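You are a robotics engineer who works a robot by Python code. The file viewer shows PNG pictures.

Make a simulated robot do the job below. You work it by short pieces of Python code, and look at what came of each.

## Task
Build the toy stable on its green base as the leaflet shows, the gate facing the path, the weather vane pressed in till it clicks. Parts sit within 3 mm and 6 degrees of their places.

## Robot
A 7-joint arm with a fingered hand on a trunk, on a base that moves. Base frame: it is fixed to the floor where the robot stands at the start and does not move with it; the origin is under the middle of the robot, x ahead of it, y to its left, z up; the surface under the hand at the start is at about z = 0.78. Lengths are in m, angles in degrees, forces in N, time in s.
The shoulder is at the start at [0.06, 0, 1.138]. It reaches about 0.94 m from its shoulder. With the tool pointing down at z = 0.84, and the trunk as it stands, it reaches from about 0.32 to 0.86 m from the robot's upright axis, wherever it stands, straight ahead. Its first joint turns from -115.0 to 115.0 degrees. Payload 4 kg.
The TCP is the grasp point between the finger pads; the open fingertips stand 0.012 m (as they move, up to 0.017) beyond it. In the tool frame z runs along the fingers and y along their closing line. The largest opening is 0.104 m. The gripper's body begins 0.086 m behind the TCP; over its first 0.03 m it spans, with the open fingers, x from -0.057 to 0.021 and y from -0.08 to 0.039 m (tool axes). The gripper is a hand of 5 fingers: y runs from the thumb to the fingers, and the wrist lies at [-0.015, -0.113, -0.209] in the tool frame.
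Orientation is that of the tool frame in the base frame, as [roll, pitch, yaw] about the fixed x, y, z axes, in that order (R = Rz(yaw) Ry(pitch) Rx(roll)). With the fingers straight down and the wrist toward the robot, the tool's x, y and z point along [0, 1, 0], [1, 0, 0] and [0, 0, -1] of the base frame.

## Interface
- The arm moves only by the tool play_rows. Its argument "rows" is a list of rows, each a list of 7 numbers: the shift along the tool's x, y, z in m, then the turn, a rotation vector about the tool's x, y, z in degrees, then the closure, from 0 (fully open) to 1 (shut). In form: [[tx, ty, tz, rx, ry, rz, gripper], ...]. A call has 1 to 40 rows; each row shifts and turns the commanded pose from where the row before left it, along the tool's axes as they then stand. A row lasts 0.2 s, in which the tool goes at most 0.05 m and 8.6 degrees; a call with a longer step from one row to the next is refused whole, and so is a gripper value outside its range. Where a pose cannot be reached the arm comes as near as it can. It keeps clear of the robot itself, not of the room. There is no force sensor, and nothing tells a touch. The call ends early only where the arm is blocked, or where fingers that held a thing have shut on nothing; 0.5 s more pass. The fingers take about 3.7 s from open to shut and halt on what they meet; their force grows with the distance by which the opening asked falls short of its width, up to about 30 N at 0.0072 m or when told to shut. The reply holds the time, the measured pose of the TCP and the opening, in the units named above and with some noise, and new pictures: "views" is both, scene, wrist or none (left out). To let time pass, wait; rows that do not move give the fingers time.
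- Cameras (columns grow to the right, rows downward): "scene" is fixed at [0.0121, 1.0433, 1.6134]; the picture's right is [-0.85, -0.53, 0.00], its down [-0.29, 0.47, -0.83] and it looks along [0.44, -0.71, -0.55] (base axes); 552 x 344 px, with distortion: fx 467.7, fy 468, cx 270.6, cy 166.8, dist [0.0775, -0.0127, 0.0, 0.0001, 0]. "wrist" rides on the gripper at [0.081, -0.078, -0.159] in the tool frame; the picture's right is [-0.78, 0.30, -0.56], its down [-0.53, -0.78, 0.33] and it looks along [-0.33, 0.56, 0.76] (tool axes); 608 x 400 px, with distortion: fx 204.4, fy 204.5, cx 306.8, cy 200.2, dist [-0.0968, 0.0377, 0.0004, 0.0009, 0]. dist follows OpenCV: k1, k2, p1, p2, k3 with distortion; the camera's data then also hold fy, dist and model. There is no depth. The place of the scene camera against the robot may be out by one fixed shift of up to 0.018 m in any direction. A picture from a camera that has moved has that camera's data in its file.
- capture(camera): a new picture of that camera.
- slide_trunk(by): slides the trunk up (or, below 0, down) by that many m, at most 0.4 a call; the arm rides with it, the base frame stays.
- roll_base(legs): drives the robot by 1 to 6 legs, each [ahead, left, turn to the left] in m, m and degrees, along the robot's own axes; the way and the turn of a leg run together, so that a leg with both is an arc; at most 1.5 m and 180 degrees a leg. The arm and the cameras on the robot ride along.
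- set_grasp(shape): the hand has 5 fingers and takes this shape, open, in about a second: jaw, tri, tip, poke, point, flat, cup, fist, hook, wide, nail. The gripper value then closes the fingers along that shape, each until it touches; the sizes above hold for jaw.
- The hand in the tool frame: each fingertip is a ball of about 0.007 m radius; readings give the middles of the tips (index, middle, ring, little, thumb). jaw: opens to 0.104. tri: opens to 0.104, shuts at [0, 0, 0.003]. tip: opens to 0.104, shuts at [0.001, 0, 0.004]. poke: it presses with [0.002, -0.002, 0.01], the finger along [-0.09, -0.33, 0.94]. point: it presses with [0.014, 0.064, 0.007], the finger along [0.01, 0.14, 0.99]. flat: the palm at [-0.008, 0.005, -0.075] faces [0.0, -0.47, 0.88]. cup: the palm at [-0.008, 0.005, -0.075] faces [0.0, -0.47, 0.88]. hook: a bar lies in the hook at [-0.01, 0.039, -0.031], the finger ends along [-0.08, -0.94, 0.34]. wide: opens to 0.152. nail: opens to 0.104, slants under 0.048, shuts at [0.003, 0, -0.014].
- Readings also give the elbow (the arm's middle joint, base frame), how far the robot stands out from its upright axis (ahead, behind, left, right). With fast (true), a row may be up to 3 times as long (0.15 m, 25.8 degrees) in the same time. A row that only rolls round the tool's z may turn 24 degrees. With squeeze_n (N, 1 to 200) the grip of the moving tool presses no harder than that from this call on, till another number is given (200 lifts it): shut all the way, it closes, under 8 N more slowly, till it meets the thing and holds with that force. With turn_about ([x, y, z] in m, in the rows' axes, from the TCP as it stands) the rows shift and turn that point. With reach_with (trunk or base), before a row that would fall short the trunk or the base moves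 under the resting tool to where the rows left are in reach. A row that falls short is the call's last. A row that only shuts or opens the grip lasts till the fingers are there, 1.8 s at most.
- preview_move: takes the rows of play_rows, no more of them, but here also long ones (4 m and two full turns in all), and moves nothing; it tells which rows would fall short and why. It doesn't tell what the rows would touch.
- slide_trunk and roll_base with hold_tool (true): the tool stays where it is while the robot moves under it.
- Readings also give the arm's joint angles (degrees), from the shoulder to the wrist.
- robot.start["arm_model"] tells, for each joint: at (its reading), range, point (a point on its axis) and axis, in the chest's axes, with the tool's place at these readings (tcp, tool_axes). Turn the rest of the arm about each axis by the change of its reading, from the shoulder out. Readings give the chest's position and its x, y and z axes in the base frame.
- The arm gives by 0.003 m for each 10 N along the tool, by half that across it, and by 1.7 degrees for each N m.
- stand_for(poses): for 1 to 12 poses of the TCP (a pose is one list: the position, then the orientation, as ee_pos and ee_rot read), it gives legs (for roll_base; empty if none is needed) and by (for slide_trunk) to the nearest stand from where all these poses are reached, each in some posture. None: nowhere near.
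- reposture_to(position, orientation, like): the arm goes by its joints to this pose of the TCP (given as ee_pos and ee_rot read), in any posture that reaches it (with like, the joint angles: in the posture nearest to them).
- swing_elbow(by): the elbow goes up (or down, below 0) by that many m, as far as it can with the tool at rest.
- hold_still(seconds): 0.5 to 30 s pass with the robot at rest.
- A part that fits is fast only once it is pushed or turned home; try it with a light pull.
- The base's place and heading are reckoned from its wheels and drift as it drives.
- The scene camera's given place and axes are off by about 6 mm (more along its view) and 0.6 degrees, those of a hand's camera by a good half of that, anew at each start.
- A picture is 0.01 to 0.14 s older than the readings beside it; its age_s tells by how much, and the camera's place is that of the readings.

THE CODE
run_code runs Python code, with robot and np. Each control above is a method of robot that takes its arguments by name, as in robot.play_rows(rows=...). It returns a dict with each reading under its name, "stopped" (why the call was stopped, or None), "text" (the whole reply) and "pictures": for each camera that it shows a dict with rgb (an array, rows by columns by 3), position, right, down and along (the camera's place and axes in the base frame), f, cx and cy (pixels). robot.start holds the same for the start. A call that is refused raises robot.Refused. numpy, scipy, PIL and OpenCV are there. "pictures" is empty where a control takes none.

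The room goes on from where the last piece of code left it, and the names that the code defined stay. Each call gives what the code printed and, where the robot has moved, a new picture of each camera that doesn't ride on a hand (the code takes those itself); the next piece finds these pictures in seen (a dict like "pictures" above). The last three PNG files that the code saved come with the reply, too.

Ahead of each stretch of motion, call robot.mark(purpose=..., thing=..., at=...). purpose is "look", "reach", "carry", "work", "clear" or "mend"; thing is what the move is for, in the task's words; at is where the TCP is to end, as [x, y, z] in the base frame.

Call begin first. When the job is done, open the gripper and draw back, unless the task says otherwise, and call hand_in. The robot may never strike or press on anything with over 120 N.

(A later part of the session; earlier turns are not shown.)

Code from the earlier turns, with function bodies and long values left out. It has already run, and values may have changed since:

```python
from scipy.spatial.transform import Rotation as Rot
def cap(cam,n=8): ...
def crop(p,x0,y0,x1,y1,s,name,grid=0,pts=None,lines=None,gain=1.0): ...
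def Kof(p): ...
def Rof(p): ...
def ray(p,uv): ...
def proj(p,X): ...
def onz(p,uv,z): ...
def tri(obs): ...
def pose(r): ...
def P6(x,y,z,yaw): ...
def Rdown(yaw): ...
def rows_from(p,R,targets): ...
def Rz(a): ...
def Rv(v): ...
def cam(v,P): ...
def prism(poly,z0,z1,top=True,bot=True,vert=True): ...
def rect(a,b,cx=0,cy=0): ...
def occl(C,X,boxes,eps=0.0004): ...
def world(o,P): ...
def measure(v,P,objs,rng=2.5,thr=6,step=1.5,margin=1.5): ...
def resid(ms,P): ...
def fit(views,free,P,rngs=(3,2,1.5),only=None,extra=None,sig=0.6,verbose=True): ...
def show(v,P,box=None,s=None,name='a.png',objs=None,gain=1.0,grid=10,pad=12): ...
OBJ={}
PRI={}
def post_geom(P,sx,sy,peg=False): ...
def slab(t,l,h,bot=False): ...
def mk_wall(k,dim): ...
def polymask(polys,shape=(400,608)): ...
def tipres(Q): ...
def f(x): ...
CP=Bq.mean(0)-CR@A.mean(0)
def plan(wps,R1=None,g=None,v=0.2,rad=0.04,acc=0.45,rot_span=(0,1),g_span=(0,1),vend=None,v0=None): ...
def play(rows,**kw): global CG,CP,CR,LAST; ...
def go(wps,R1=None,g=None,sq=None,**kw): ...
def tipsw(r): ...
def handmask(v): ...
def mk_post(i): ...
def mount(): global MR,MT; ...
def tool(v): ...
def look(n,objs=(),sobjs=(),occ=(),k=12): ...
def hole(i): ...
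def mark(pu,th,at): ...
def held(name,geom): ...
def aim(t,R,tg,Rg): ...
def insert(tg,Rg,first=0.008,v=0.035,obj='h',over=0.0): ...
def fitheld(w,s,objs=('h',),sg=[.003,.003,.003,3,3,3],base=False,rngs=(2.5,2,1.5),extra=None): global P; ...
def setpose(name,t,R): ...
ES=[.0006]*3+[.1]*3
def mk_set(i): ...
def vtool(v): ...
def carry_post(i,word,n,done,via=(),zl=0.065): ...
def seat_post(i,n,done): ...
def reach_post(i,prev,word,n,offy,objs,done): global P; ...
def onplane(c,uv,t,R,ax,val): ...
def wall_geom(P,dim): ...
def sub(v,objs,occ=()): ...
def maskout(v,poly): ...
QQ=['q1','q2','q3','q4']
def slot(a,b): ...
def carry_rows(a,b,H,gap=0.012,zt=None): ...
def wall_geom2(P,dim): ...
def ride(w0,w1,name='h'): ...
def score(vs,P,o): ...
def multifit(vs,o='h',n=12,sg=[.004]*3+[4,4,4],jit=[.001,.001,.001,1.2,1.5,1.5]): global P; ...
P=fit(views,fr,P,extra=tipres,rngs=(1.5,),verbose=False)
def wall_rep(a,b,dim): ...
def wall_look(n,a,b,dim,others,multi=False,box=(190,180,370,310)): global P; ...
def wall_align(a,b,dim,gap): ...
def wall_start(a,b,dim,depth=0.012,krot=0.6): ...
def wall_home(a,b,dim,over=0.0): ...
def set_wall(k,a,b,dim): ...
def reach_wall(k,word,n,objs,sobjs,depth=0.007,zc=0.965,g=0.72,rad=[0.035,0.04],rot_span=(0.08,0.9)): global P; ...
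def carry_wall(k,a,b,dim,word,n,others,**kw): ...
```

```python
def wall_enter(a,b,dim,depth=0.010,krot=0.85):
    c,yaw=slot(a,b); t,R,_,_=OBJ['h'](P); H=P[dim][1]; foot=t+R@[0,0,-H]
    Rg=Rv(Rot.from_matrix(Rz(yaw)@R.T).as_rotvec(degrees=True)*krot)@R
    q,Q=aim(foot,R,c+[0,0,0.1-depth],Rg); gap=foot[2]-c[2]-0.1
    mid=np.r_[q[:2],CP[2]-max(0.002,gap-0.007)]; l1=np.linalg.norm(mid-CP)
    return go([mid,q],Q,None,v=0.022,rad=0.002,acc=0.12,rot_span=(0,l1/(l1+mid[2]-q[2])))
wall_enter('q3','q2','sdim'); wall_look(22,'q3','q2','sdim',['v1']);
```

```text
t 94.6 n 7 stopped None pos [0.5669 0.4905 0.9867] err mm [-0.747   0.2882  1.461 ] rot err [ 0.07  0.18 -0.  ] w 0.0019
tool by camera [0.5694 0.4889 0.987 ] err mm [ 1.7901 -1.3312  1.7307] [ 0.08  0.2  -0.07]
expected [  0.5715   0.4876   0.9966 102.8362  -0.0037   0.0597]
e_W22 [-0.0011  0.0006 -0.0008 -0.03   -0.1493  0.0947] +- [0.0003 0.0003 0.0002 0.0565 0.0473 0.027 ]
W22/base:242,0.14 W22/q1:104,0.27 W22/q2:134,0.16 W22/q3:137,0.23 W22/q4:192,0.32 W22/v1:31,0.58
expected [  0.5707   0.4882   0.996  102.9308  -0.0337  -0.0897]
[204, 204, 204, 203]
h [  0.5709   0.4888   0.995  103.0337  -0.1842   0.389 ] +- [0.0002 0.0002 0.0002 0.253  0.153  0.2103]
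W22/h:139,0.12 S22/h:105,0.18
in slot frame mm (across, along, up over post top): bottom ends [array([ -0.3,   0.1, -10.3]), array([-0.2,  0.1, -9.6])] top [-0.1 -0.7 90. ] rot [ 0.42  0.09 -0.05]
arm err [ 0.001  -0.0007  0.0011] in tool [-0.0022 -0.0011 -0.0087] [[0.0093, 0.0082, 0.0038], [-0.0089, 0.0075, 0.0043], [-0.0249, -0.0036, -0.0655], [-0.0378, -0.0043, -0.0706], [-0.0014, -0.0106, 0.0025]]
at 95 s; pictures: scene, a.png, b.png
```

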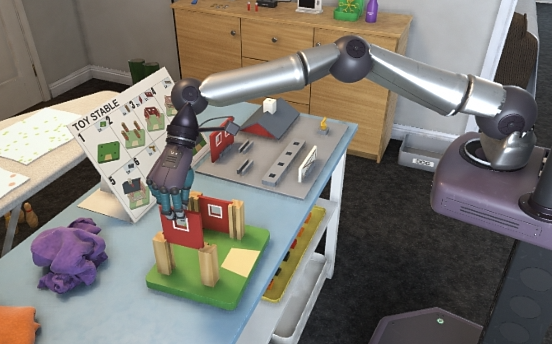

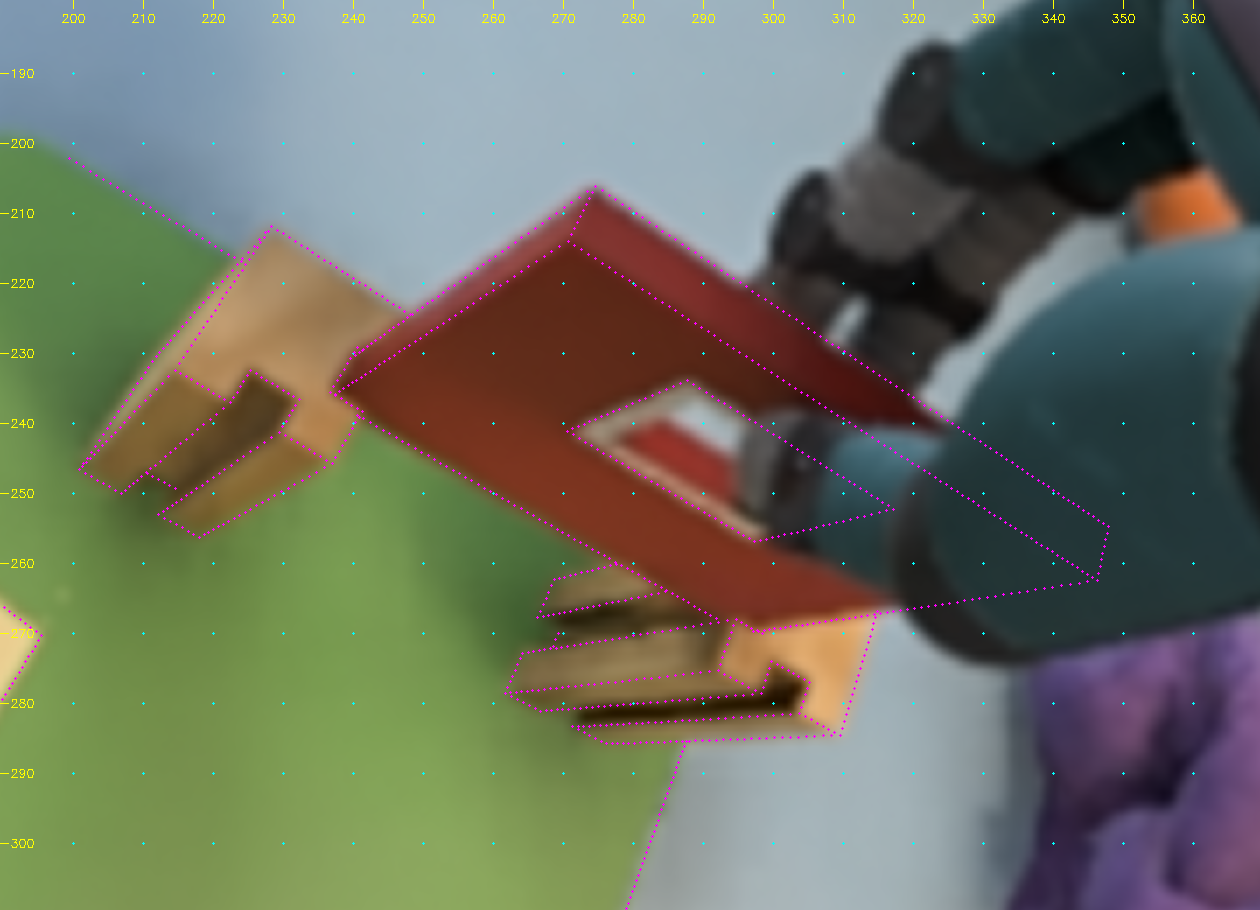

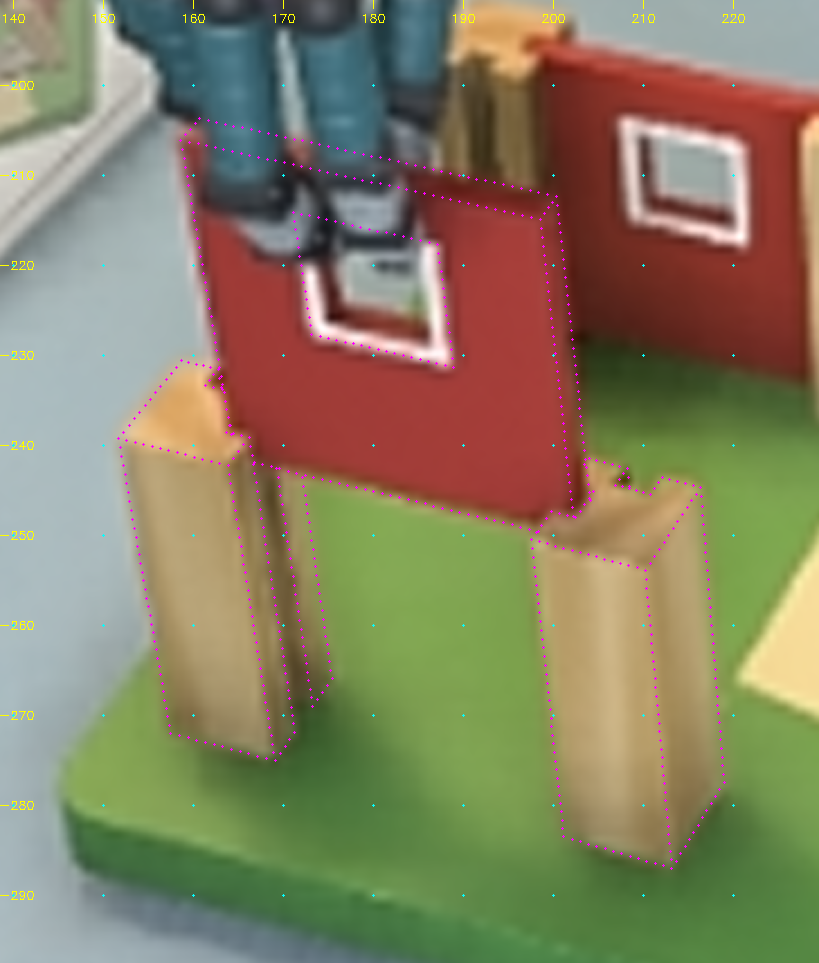

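```python
wall_home('q3','q2','sdim'); wall_look(23,'q3','q2','sdim',['v1']);
```

```text
t 97.1 n 11 stopped None pos [0.5689 0.4902 0.8953] err mm [ 1.866  -0.0065  0.1029] rot err [ 0.27  0.25 -0.05] w 0.0019
tool by camera [0.5695 0.4911 0.8963] err mm [2.4445 0.8797 1.0947] [ 0.22  0.2  -0.06]
expected [  0.5718   0.4904   0.905  103.0019   0.167    0.1473]
e_W23 [-0.0013 -0.0016 -0.0002 -0.0931 -0.0169 -0.0701] +- [0.0002 0.0003 0.0001 0.0674 0.0456 0.0286]
W23/base:264,0.13 W23/q2:234,0.15 W23/q3:39,0.25 W23/q4:119,0.31
expected [  0.5707   0.4885   0.9047 102.9317   0.0741   0.1303]
[77, 70, 69, 68]
h [  0.5706   0.4884   0.9043 102.3801   0.3879  -0.3176] +- [0.0003 0.0004 0.0004 0.6292 0.4463 0.6001]
W23/h:61,0.15 S23/h:31,0.12
in slot frame mm (across, along, up over post top): bottom ends [array([  -0.5,   -0.9, -100.4]), array([   0.7,   -0.9, -101. ])] top [-0.4 -0.2 -0.7] rot [-0.4  -0.31 -0.71]
arm err [ 0.0013 -0.0011  0.0007] in tool [-0.0021 -0.0012 -0.0084] [[0.0093, 0.0082, 0.0038], [-0.0089, 0.0075, 0.0043], [-0.0249, -0.0036, -0.0655], [-0.0378, -0.0043, -0.0706], [-0.0014, -0.0106, 0.0025]]
at 97 s; pictures: scene, a.png, b.png
```

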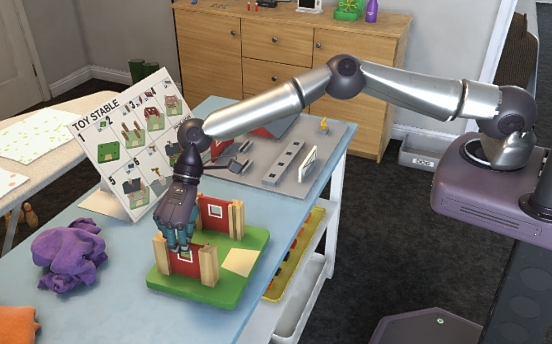

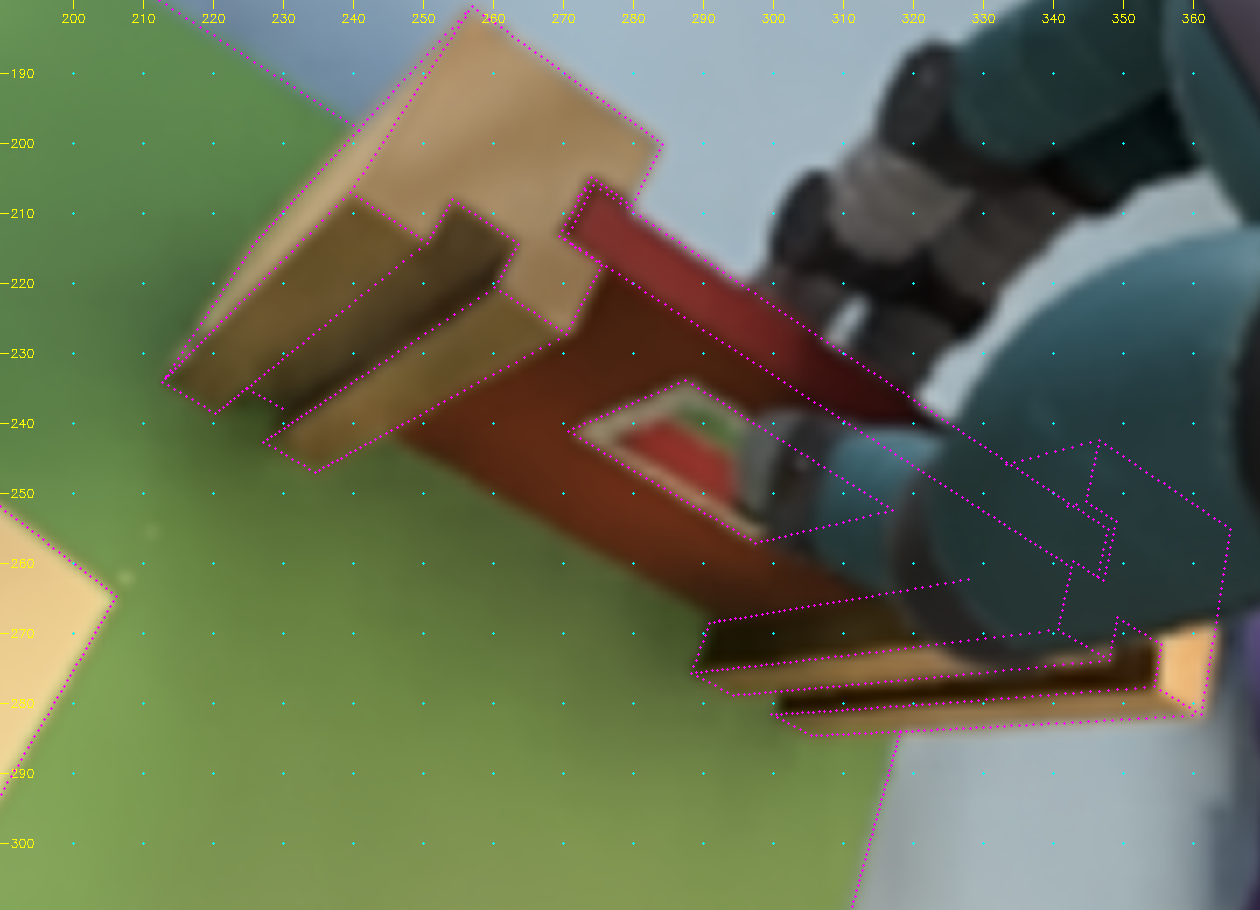

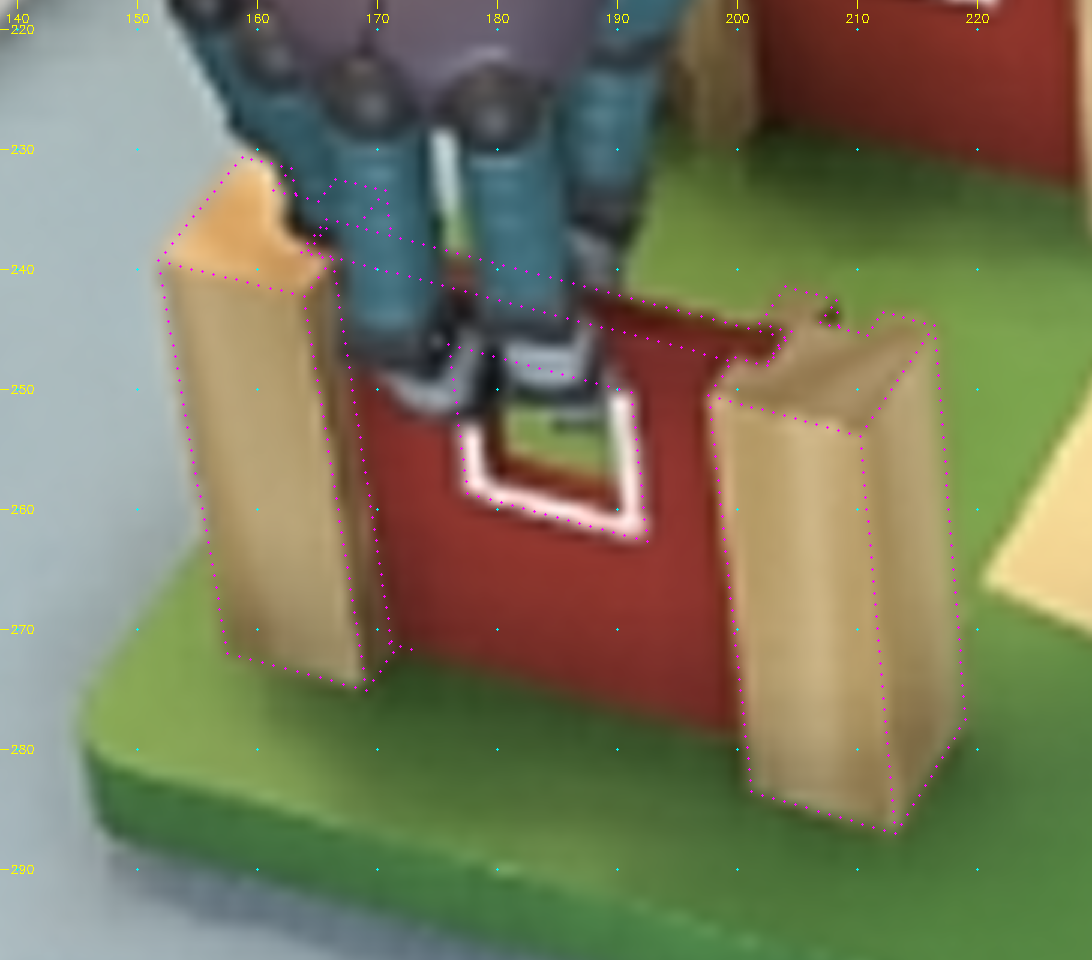

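```python
set_wall('v2','q3','q2','sdim')
mark('clear','second side wall',CP+[0,0,0.04]); play([[0,0,0,0,0,0,0.72]])
reach_wall('w3','back wall',24,['w3','g'],QQ+['v1','v2'],depth=0.008)
```

```text
t 98.7 n 1 stopped None pos [0.5689 0.4903 0.8954] err mm [1.866  0.0935 0.2029] rot err [ 0.27  0.25 -0.05] w 0.0274
t 104.6 n 27 stopped None pos [0.8369 0.0023 0.8809] err mm [-0.7401 -1.0317 -0.128 ] rot err [0.18 0.13 0.05] w 0.0274
tool by camera [0.8365 0.0035 0.8806] err mm [-1.1631  0.1743 -0.4591] [0.3  0.26 0.05]
e_W24 [ 0.0014  0.0002  0.0002  0.0043 -0.0941  0.0758] +- [0.0004 0.0003 0.0005 0.0813 0.0816 0.0888]
W24/w3:121,0.24 W24/tray:29,0.43 S24/q1:111,0.15 S24/q2:95,0.19 S24/q3:91,0.11 S24/q4:114,0.12 S24/v1:70,0.11 S24/v2:81,0.29 S24/base:185,0.14
in tool [-0.0012 -0.0012 -0.0082] arm err [ 0.0006  0.0005 -0.0002] [[0.0093, 0.0215, 0.0037], [-0.0085, 0.0223, 0.0035], [-0.0252, -0.0072, -0.0553], [-0.0368, -0.0093, -0.0603], [0.0001, -0.0233, 0.0031]] [6.9, 75.4, 15.0, 37.7, -9.0, 31.2, -10.2]
at 105 s; pictures: scene, a.png, b.png
```

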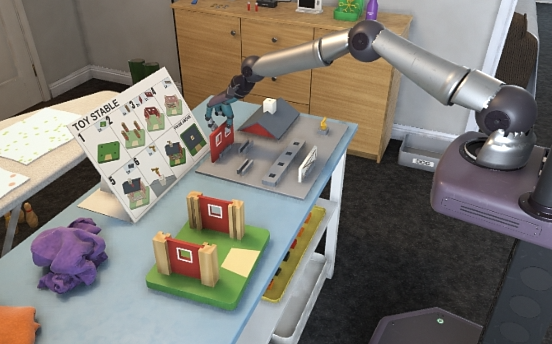

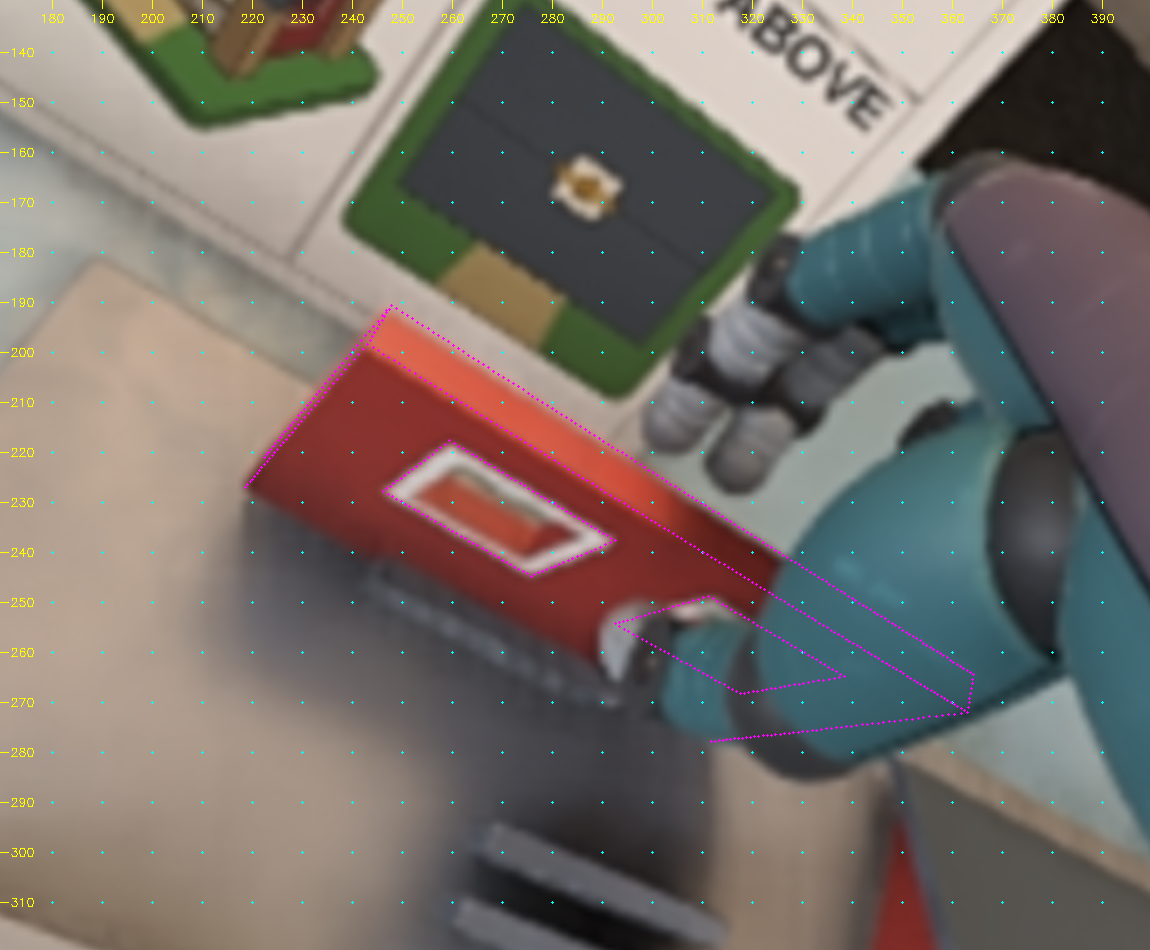

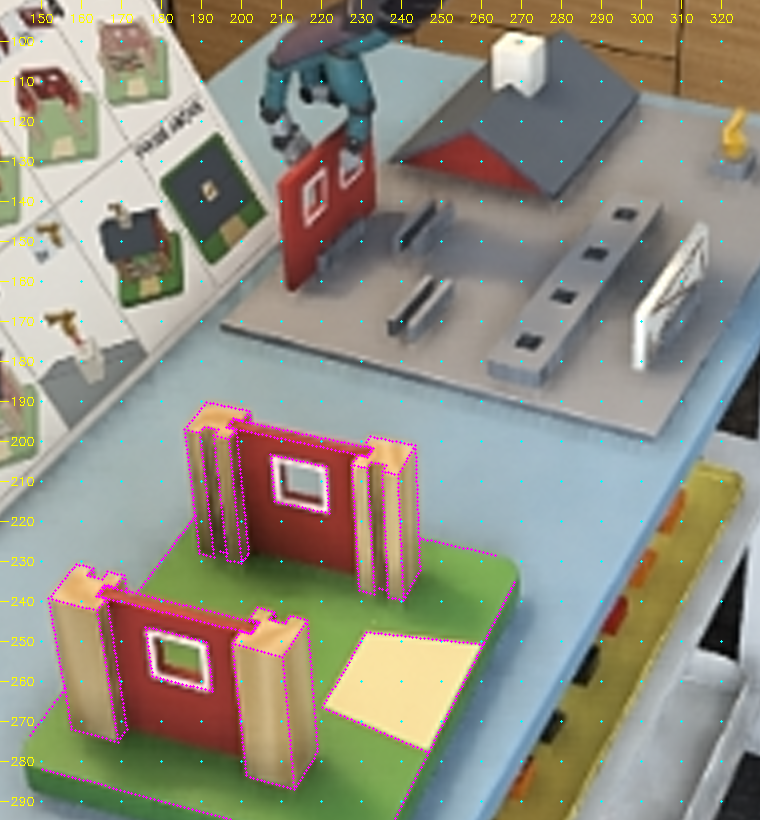

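```python
carry_wall('w3','q1','q3','bdim','back wall',25,['v1','v2']);
crop(W24,0,0,400,230,4,'c.png');
```

```text
t 107.0 n 1 stopped None pos [0.8372 0.0023 0.8807] err mm [-0.4401 -1.0317 -0.328 ] rot err [0.18 0.13 0.05] w 0.0002
[[0.0104, 0.007, 0.0049], [-0.0085, 0.0068, 0.0045], [-0.0247, -0.0059, -0.0659], [-0.0368, -0.0054, -0.0691], [-0.0005, -0.0107, 0.0024]]
19 every row is in reach
fingertips at the last pose, as now bent (base frame): [[0.648, 0.436, 1.004], [0.652, 0.417, 1.005], [0.643, 0.399, 1.074], [0.646, 0.387, 1.078], [0.632, 0.422, 1.006]]
t 111.9 n 19 stopped None pos [0.6416 0.4255 1.0088] err mm [-0.9332  0.9635 -0.193 ] rot err [ 0.39  0.09 -0.2 ] w 0.0
[-41.7, 53.5, -4.2, 57.8, -21.2, 36.7, 40.5]
tool by camera [0.6426 0.4251 1.0083] err mm [ 0.0449  0.5144 -0.6979] [ 0.35  0.18 -0.23]
expected [ 0.6417  0.4235  1.0164 13.0353  0.057  -0.0161]
e_W25 [ 0.0007 -0.0009  0.0004  0.0979  0.0446 -0.0539] +- [0.0003 0.0002 0.0002 0.0429 0.0463 0.0259]
W25/base:224,0.14 W25/q1:89,0.23 W25/q2:124,0.22 W25/q3:92,0.16 W25/q4:175,0.19 W25/v1:145,0.23 W25/v2:203,0.17
expected [ 0.6423  0.4228  1.0166 12.9813  0.1549  0.0284]
[269, 269, 269, 269, 269, 269, 269, 269, 269, 269, 269, 269]
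h [ 0.643   0.4229  1.0179 14.1702  1.2611  2.3571] +- [0.0003 0.0001 0.0004 0.1474 0.2378 0.1164]
W25/h:202,0.17 S25/h:137,0.21
in slot frame mm (across, along, up over post top): bottom ends [array([-2. ,  2.2, 10.8]), array([-3.8,  2.1, 15.3])] top [  0.6  -0.9 112.9] rot [1.79 1.99 0.77]
arm err [ 0.0006 -0.0002 -0.0005] in tool [-0.0013 -0.0005 -0.0094] [[0.0075, 0.007, 0.0049], [-0.0081, 0.0077, 0.0035], [-0.0261, -0.0049, -0.066], [-0.0372, -0.0059, -0.07], [-0.0005, -0.0107, 0.0024]]
at 112 s; pictures: scene, a.png, b.png, c.png
```

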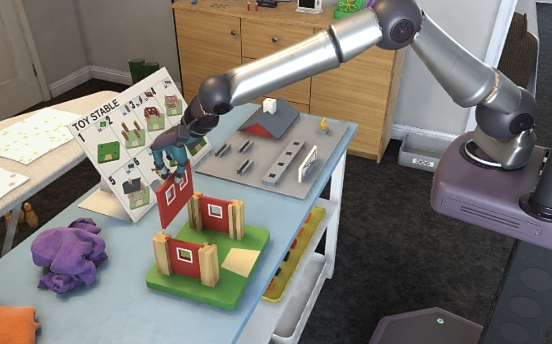

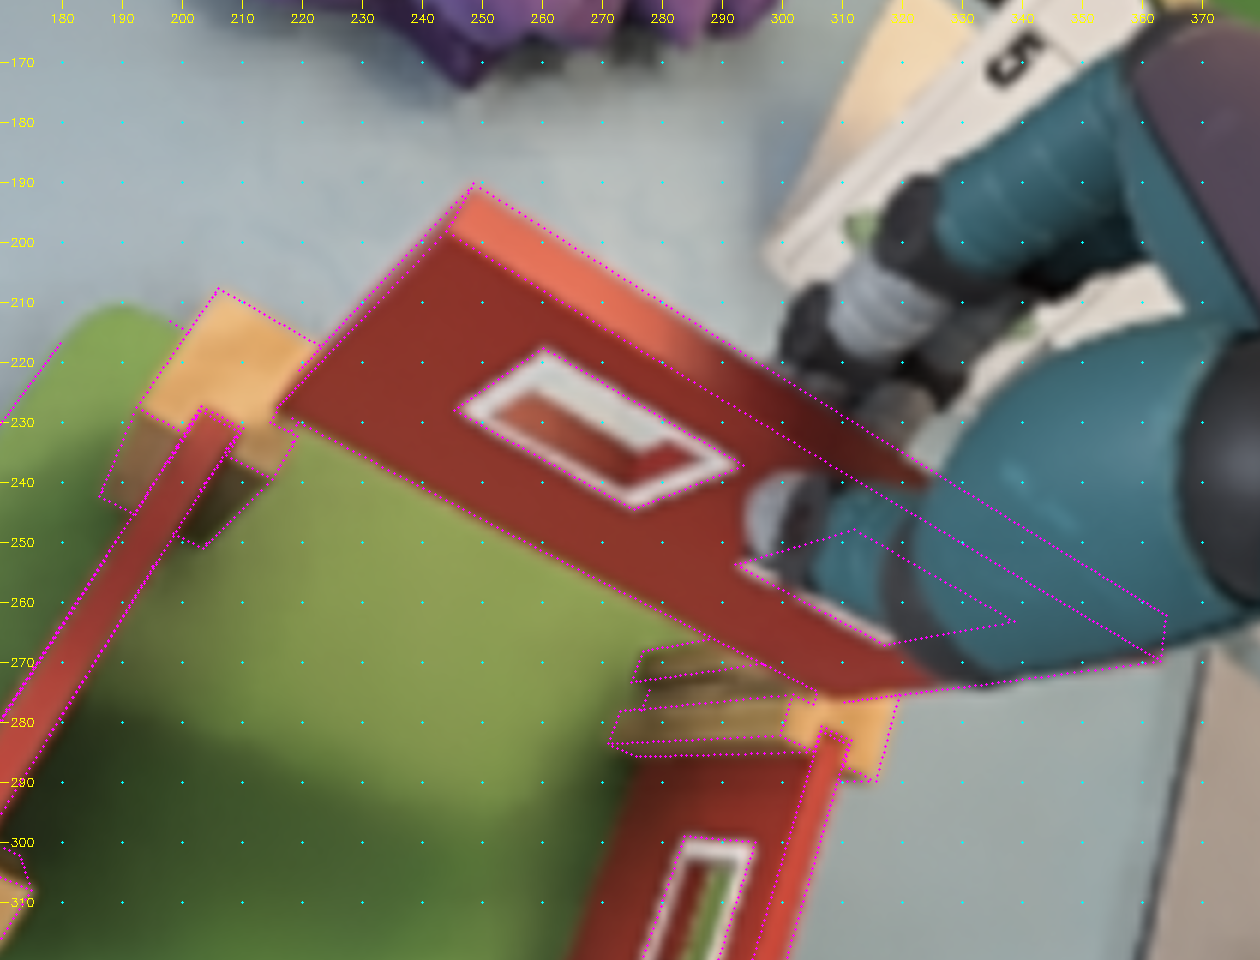

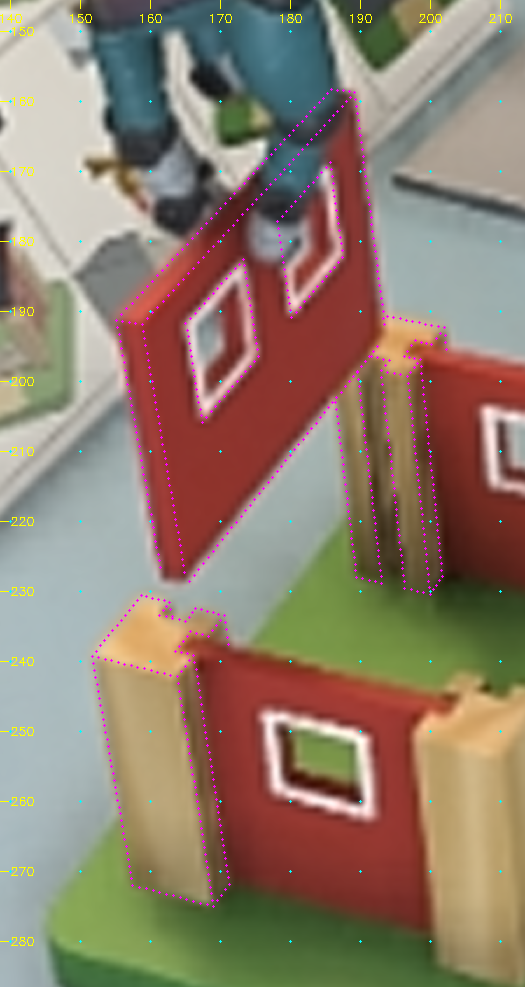

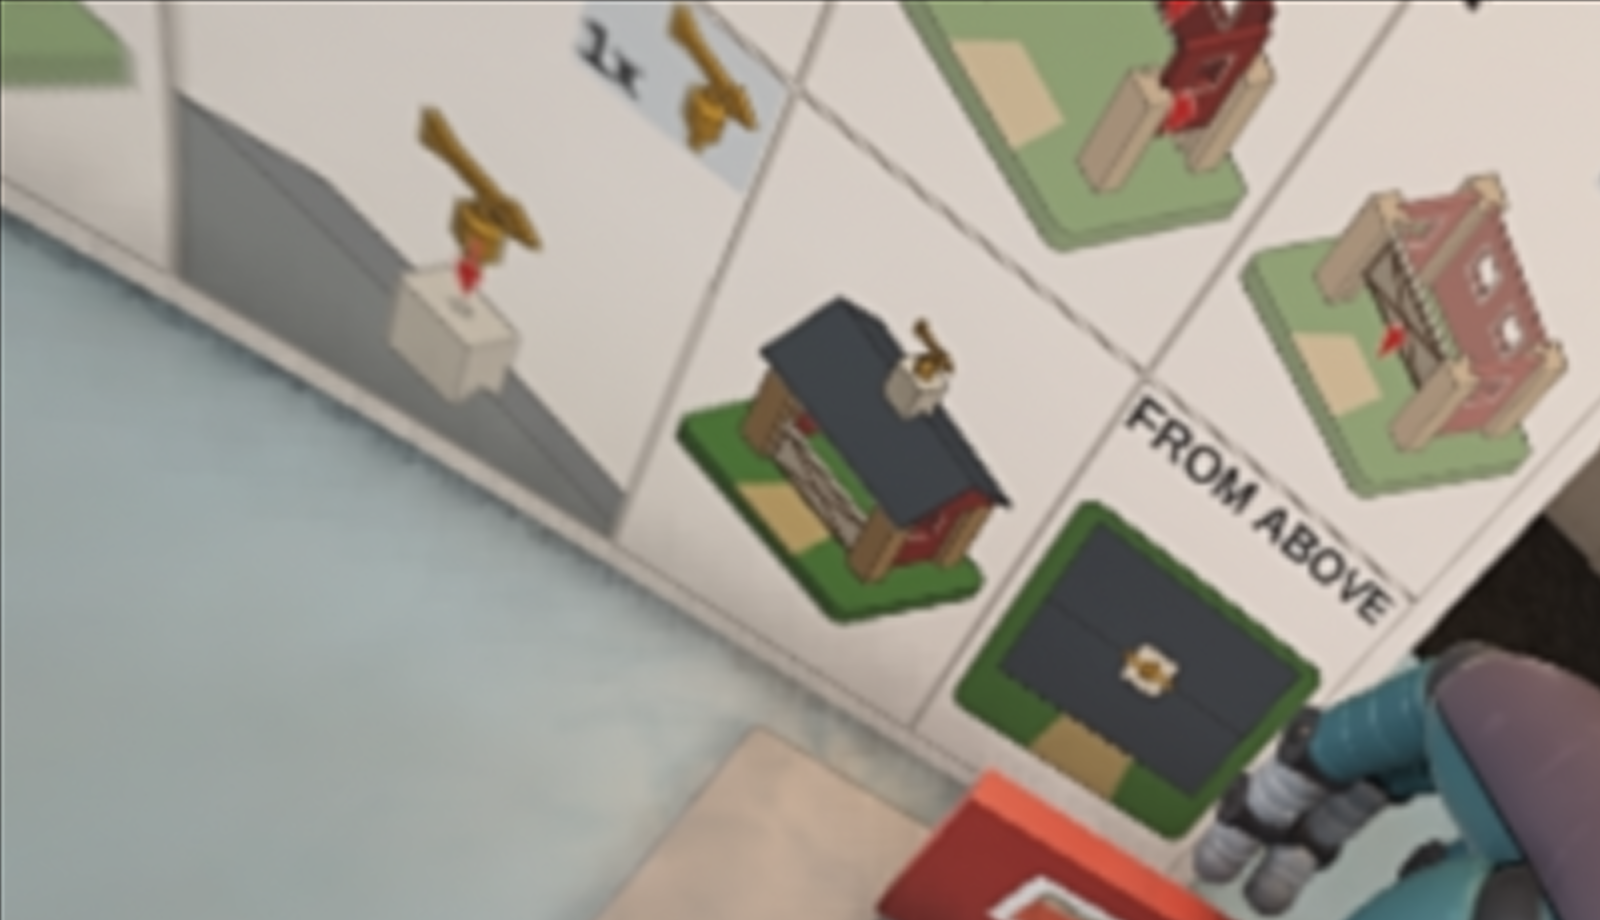

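```python
wall_align('q1','q3','bdim',0.0035); wall_look(26,'q1','q3','bdim',['v1','v2']);
```

```text
t 113.2 n 4 stopped None pos [0.6425 0.4244 0.9981] err mm [ 0.3358 -0.7053 -1.4055] rot err [0.15 0.14 0.  ] w 0.0
tool by camera [0.6426 0.4251 0.9992] err mm [ 0.4818 -0.0323 -0.2694] [0.12 0.14 0.05]
expected [ 0.6421  0.4239  1.0087 13.7263 -0.3384 -0.0732]
e_W26 [ 0.0001 -0.0012  0.      0.1052 -0.0191 -0.0606] +- [0.0003 0.0002 0.0002 0.0416 0.0558 0.0247]
W26/base:195,0.14 W26/q1:99,0.21 W26/q2:135,0.22 W26/q3:105,0.17 W26/q4:192,0.18 W26/v1:149,0.22 W26/v2:187,0.47
expected [ 0.6422  0.4228  1.0087 13.6655 -0.2333 -0.092 ]
[270, 270, 270, 255]
h [ 0.6423  0.4228  1.0086 13.6017 -0.312  -0.0291] +- [0.0003 0.0001 0.0005 0.151  0.204  0.1188]
W26/h:196,0.15 S26/h:129,0.21
in slot frame mm (across, along, up over post top): bottom ends [array([ 0. , -1.4,  4. ]), array([-0.5, -1.4,  3.2])] top [ -0.2  -0.8 103.6] rot [-0.31  0.04  0.2 ]
arm err [ 0.0006 -0.0011 -0.0004] in tool [-0.0014 -0.0004 -0.0095] [[0.0075, 0.007, 0.0049], [-0.0081, 0.0077, 0.0035], [-0.0261, -0.0049, -0.066], [-0.0372, -0.0059, -0.07], [-0.0005, -0.0107, 0.0024]]
at 113 s; pictures: scene, a.png, b.png
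```

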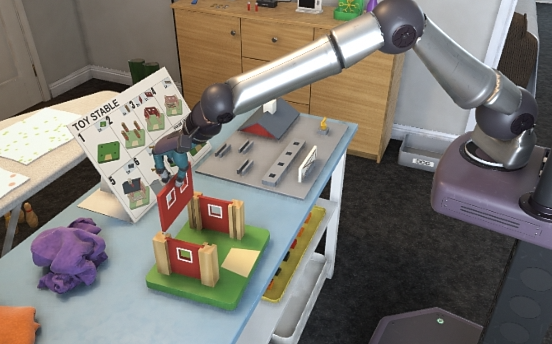

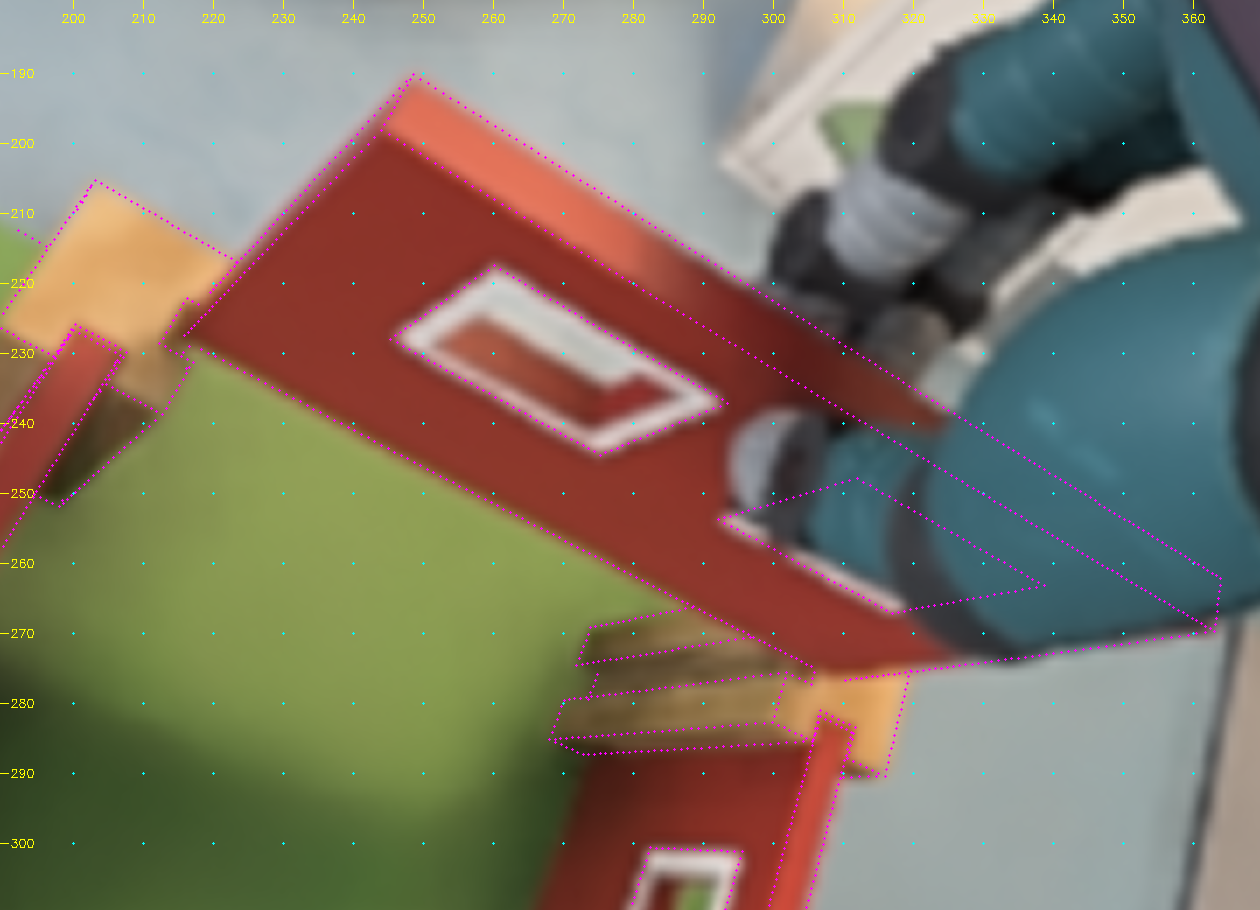

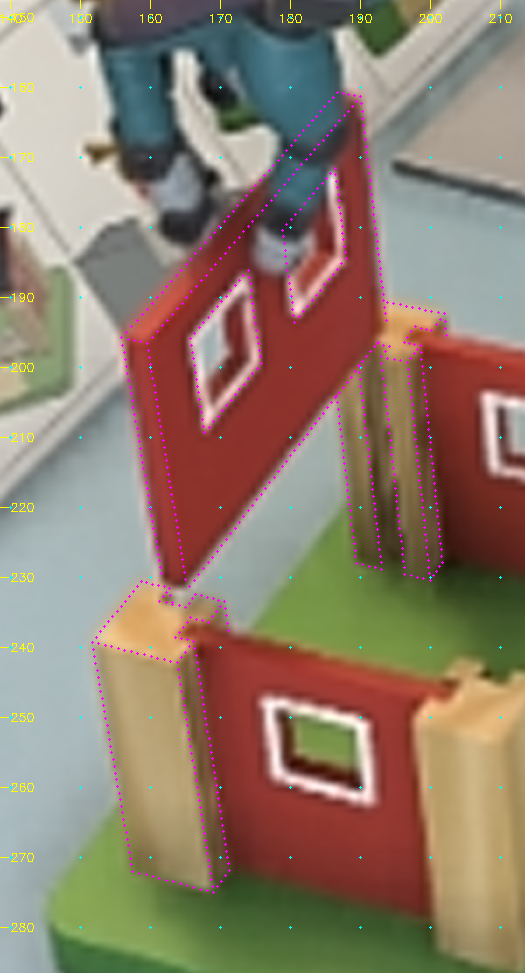

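```python
def wall_in(a,b,dim):
    c,yaw=slot(a,b); t,R,_,_=OBJ['h'](P); l,h=P[dim]; Y=Rz(yaw)
    e=np.array([Y.T@(t+R@[0,s*l/2,-h]-c)-[0,s*l/2,0.1] for s in(-1,1)]); return bool((np.abs(e[:,:2])<0.0013).all() and (e[:,2]<-0.008).all())
wall_start('q1','q3','bdim'); wall_look(27,'q1','q3','bdim',['v1','v2'])
if wall_in('q1','q3','bdim'):
    wall_home('q1','q3','bdim'); wall_look(28,'q1','q3','bdim',['v1','v2'],box=(190,160,380,320))
```

```text
t 114.5 n 5 stopped None pos [0.643  0.4255 0.9849] err mm [ 0.8917 -0.6906  1.0169] rot err [-0.04  0.12  0.12] w 0.0
tool by camera [0.6414 0.4257 0.9825] err mm [-0.7166 -0.5118 -1.36  ] [-0.09  0.19  0.16]
expected [ 0.6409  0.4245  0.9919 13.6461 -0.4391  0.0623]
e_W27 [ 0.0014 -0.0004  0.0014  0.0666 -0.0934 -0.033 ] +- [0.0002 0.0002 0.0002 0.0395 0.0534 0.0234]
W27/base:192,0.14 W27/q1:86,0.25 W27/q2:145,0.20 W27/q3:103,0.21 W27/q4:207,0.14 W27/v1:147,0.24 W27/v2:171,0.32
expected [ 0.6425  0.4242  0.9934 13.6127 -0.3725 -0.0309]
[281, 281, 281, 281]
h [ 0.6425  0.424   0.9933 13.4329 -0.1934  0.0425] +- [0.0003 0.0002 0.0005 0.1415 0.1967 0.1169]
W27/h:202,0.15 S27/h:132,0.18
in slot frame mm (across, along, up over post top): bottom ends [array([  0.2,   0. , -11.5]), array([  0.1,   0. , -11.9])] top [ 0.3  0.4 88.3] rot [-0.18  0.09  0.03]
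arm err [ 0.0009 -0.0008  0.0001] in tool [-0.0014 -0.0005 -0.0093] [[0.0075, 0.007, 0.0049], [-0.0081, 0.0077, 0.0035], [-0.0261, -0.0049, -0.066], [-0.0372, -0.0059, -0.07], [-0.0005, -0.0107, 0.0024]]
t 117.1 n 11 stopped None pos [0.6427 0.425  0.8955] err mm [ 0.8255 -0.8027 -0.0718] rot err [0.1  0.03 0.06] w 0.0
tool by camera [0.6419 0.4271 0.8962] err mm [0.053  1.3032 0.6522] [ 0.01 -0.08  0.15]
expected [ 0.6413  0.4258  0.9056 13.431   0.0243 -0.1801]
e_W28 [ 0.0004 -0.0018 -0.0002  0.073  -0.2049 -0.1384] +- [0.0001 0.0001 0.0001 0.0267 0.0392 0.0163]
W28/base:155,0.15 W28/q1:23,0.32 W28/q2:256,0.24 W28/q3:177,0.26 W28/q4:249,0.21 W28/v1:200,0.20 W28/v2:227,0.34
expected [ 0.6421  0.424   0.9056 13.2925  0.0966 -0.3852]
[144, 144, 134, 134]
h [ 0.643   0.4237  0.9044 13.8626  0.4304  0.2801] +- [0.0006 0.0002 0.001  0.4011 0.5235 0.2154]
W28/h:131,0.10 S28/h:38,0.10
in slot frame mm (across, along, up over post top): bottom ends [array([   1. ,    0.7, -101.2]), array([  -0.1,    0.7, -100. ])] top [ 0.8 -0.2 -0.6] rot [0.48 0.17 0.46]
arm err [ 0.0009 -0.0005  0.0007] in tool [-0.0018  0.0002 -0.0081] [[0.0088, 0.0072, 0.0041], [-0.0081, 0.0077, 0.0035], [-0.0261, -0.0049, -0.066], [-0.0372, -0.0059, -0.07], [-0.0005, -0.0107, 0.0024]]
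at 117 s; pictures: scene, a.png, b.png
```

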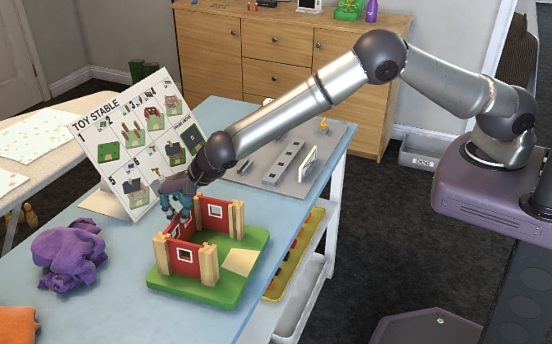

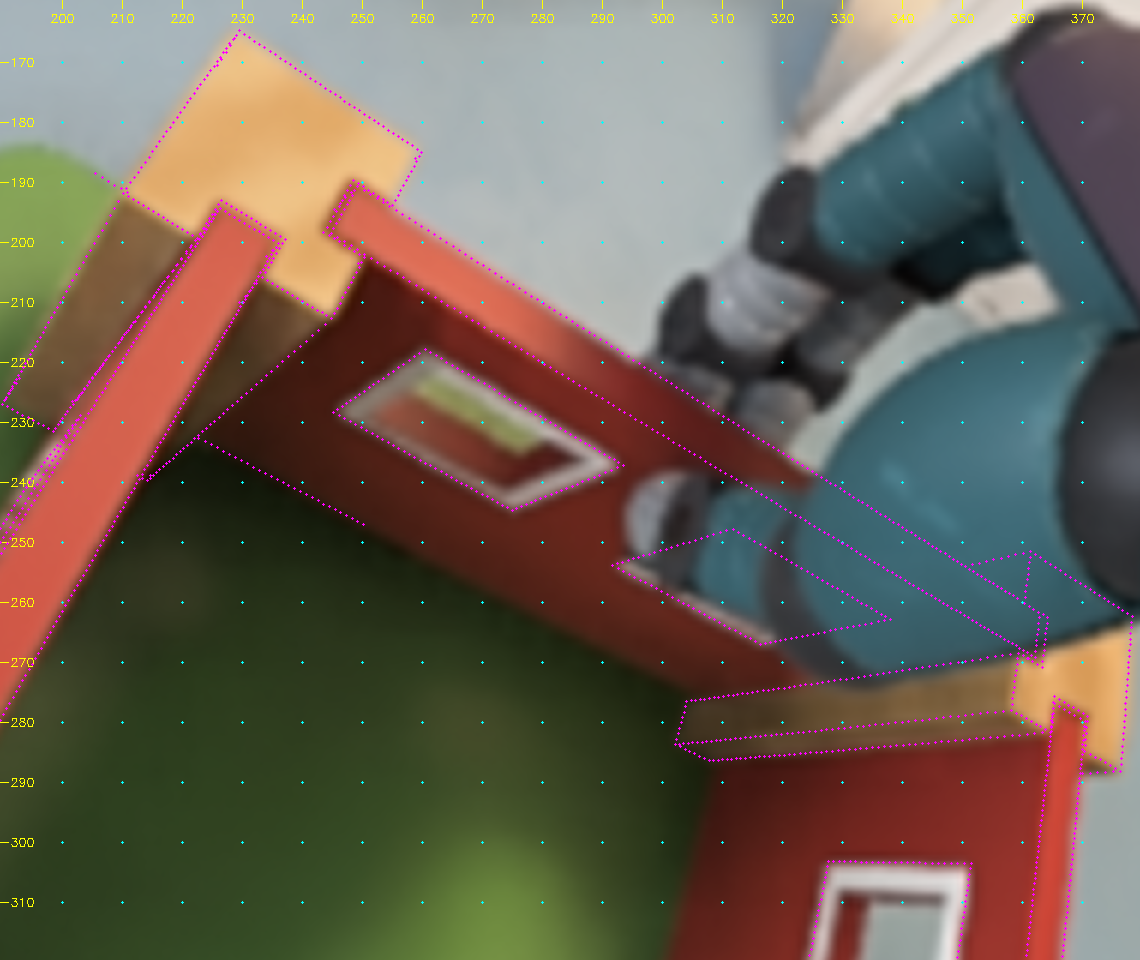

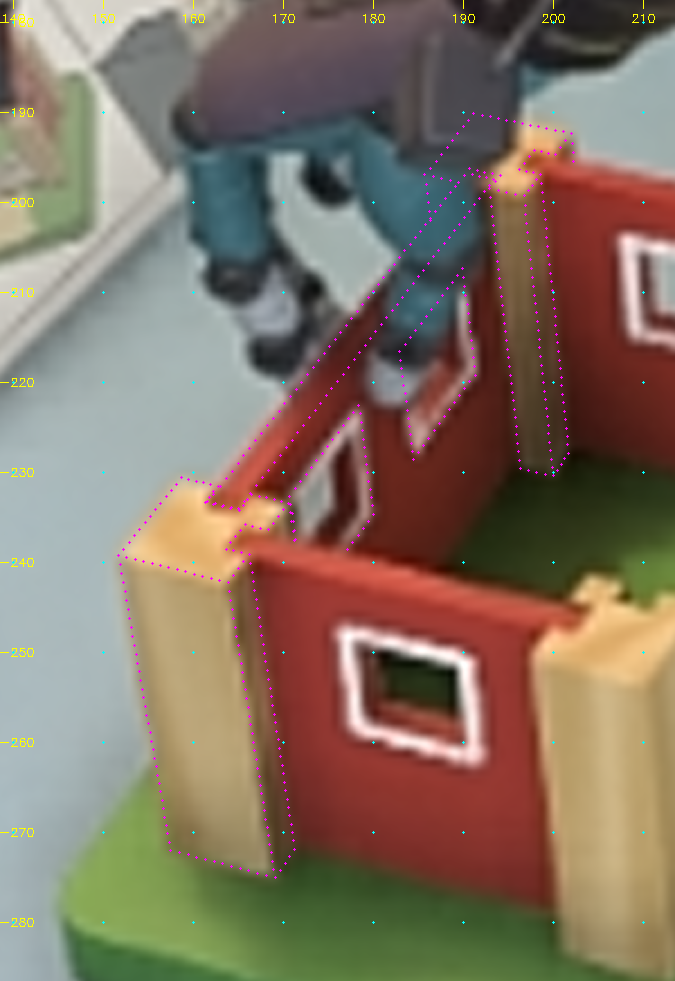

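```python
set_wall('v3','q1','q3','bdim'); VV=['v1','v2','v3']
mark('clear','back wall',CP+[0,0,0.04]); play([[0,0,0,0,0,0,0.72]])
t=P['g'][:3]; tgt=t+Rz(8.5)@[0.0012,0.011,-0.008]-[0.0006,-0.0005,0]
mark('reach','gate',tgt)
go([np.r_[CP[:2],0.975],np.r_[tgt[:2],0.925],tgt],Rdown(8.5),0.72,rad=[0.035,0.06],v=0.24,acc=0.3,rot_span=(0.08,0.9))
w,s=look(29,['g','tray'],QQ+VV+['base','g'])
P['e_W29']=np.zeros(6);PRI['e_W29']=np.zeros(6)
P=fit([w,s],{'e_W29':ES},P,rngs=(2,1.5),verbose=2); p,R=vtool(w); d=R.T@(P['g'][:3]-p); print('in tool',d,'arm err',p-CP,LAST['fingertips'],LAST['joint angles'])
show(w,P,(170,130,400,320),name='a.png',objs=['g']);show(s,P,(140,90,340,295),name='b.png');crop(w,0,0,608,400,2.5,'c.png');
```

```text
t 118.7 n 1 stopped None pos [0.6426 0.425  0.8955] err mm [ 0.7255 -0.8027 -0.0718] rot err [0.1  0.03 0.16] w 0.0292
t 122.6 n 17 stopped None pos [ 0.5499 -0.039   0.8313] err mm [-0.2495  0.4327 -0.825 ] rot err [0.18 0.13 0.  ] w 0.0292
tool by camera [ 0.5503 -0.0399  0.8307] err mm [ 0.152  -0.4342 -1.4688] [0.16 0.22 0.09]
e_W29 [ 0.0007  0.0001  0.      0.0097 -0.0733  0.0172] +- [0.0002 0.0003 0.0003 0.0814 0.0525 0.0456]
W29/g:63,0.10 W29/tray:116,0.28 S29/q1:75,0.17 S29/q2:95,0.19 S29/q3:90,0.15 S29/q4:114,0.11 S29/v1:71,0.09 S29/v2:81,0.25 S29/v3:106,0.12 S29/base:166,0.17 S29/g:31,0.17
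in tool [-0.0111 -0.0017 -0.0094] arm err [ 0.0011 -0.0003 -0.0014] [[0.0087, 0.0221, 0.0042], [-0.0083, 0.0227, 0.0039], [-0.025, -0.0067, -0.0551], [-0.0355, -0.0089, -0.0617], [-0.0004, -0.0215, 0.0031]] [10.0, 47.8, -0.2, 112.0, -36.5, -19.2, 19.9]
at 123 s; pictures: scene, a.png, b.png, c.png
```

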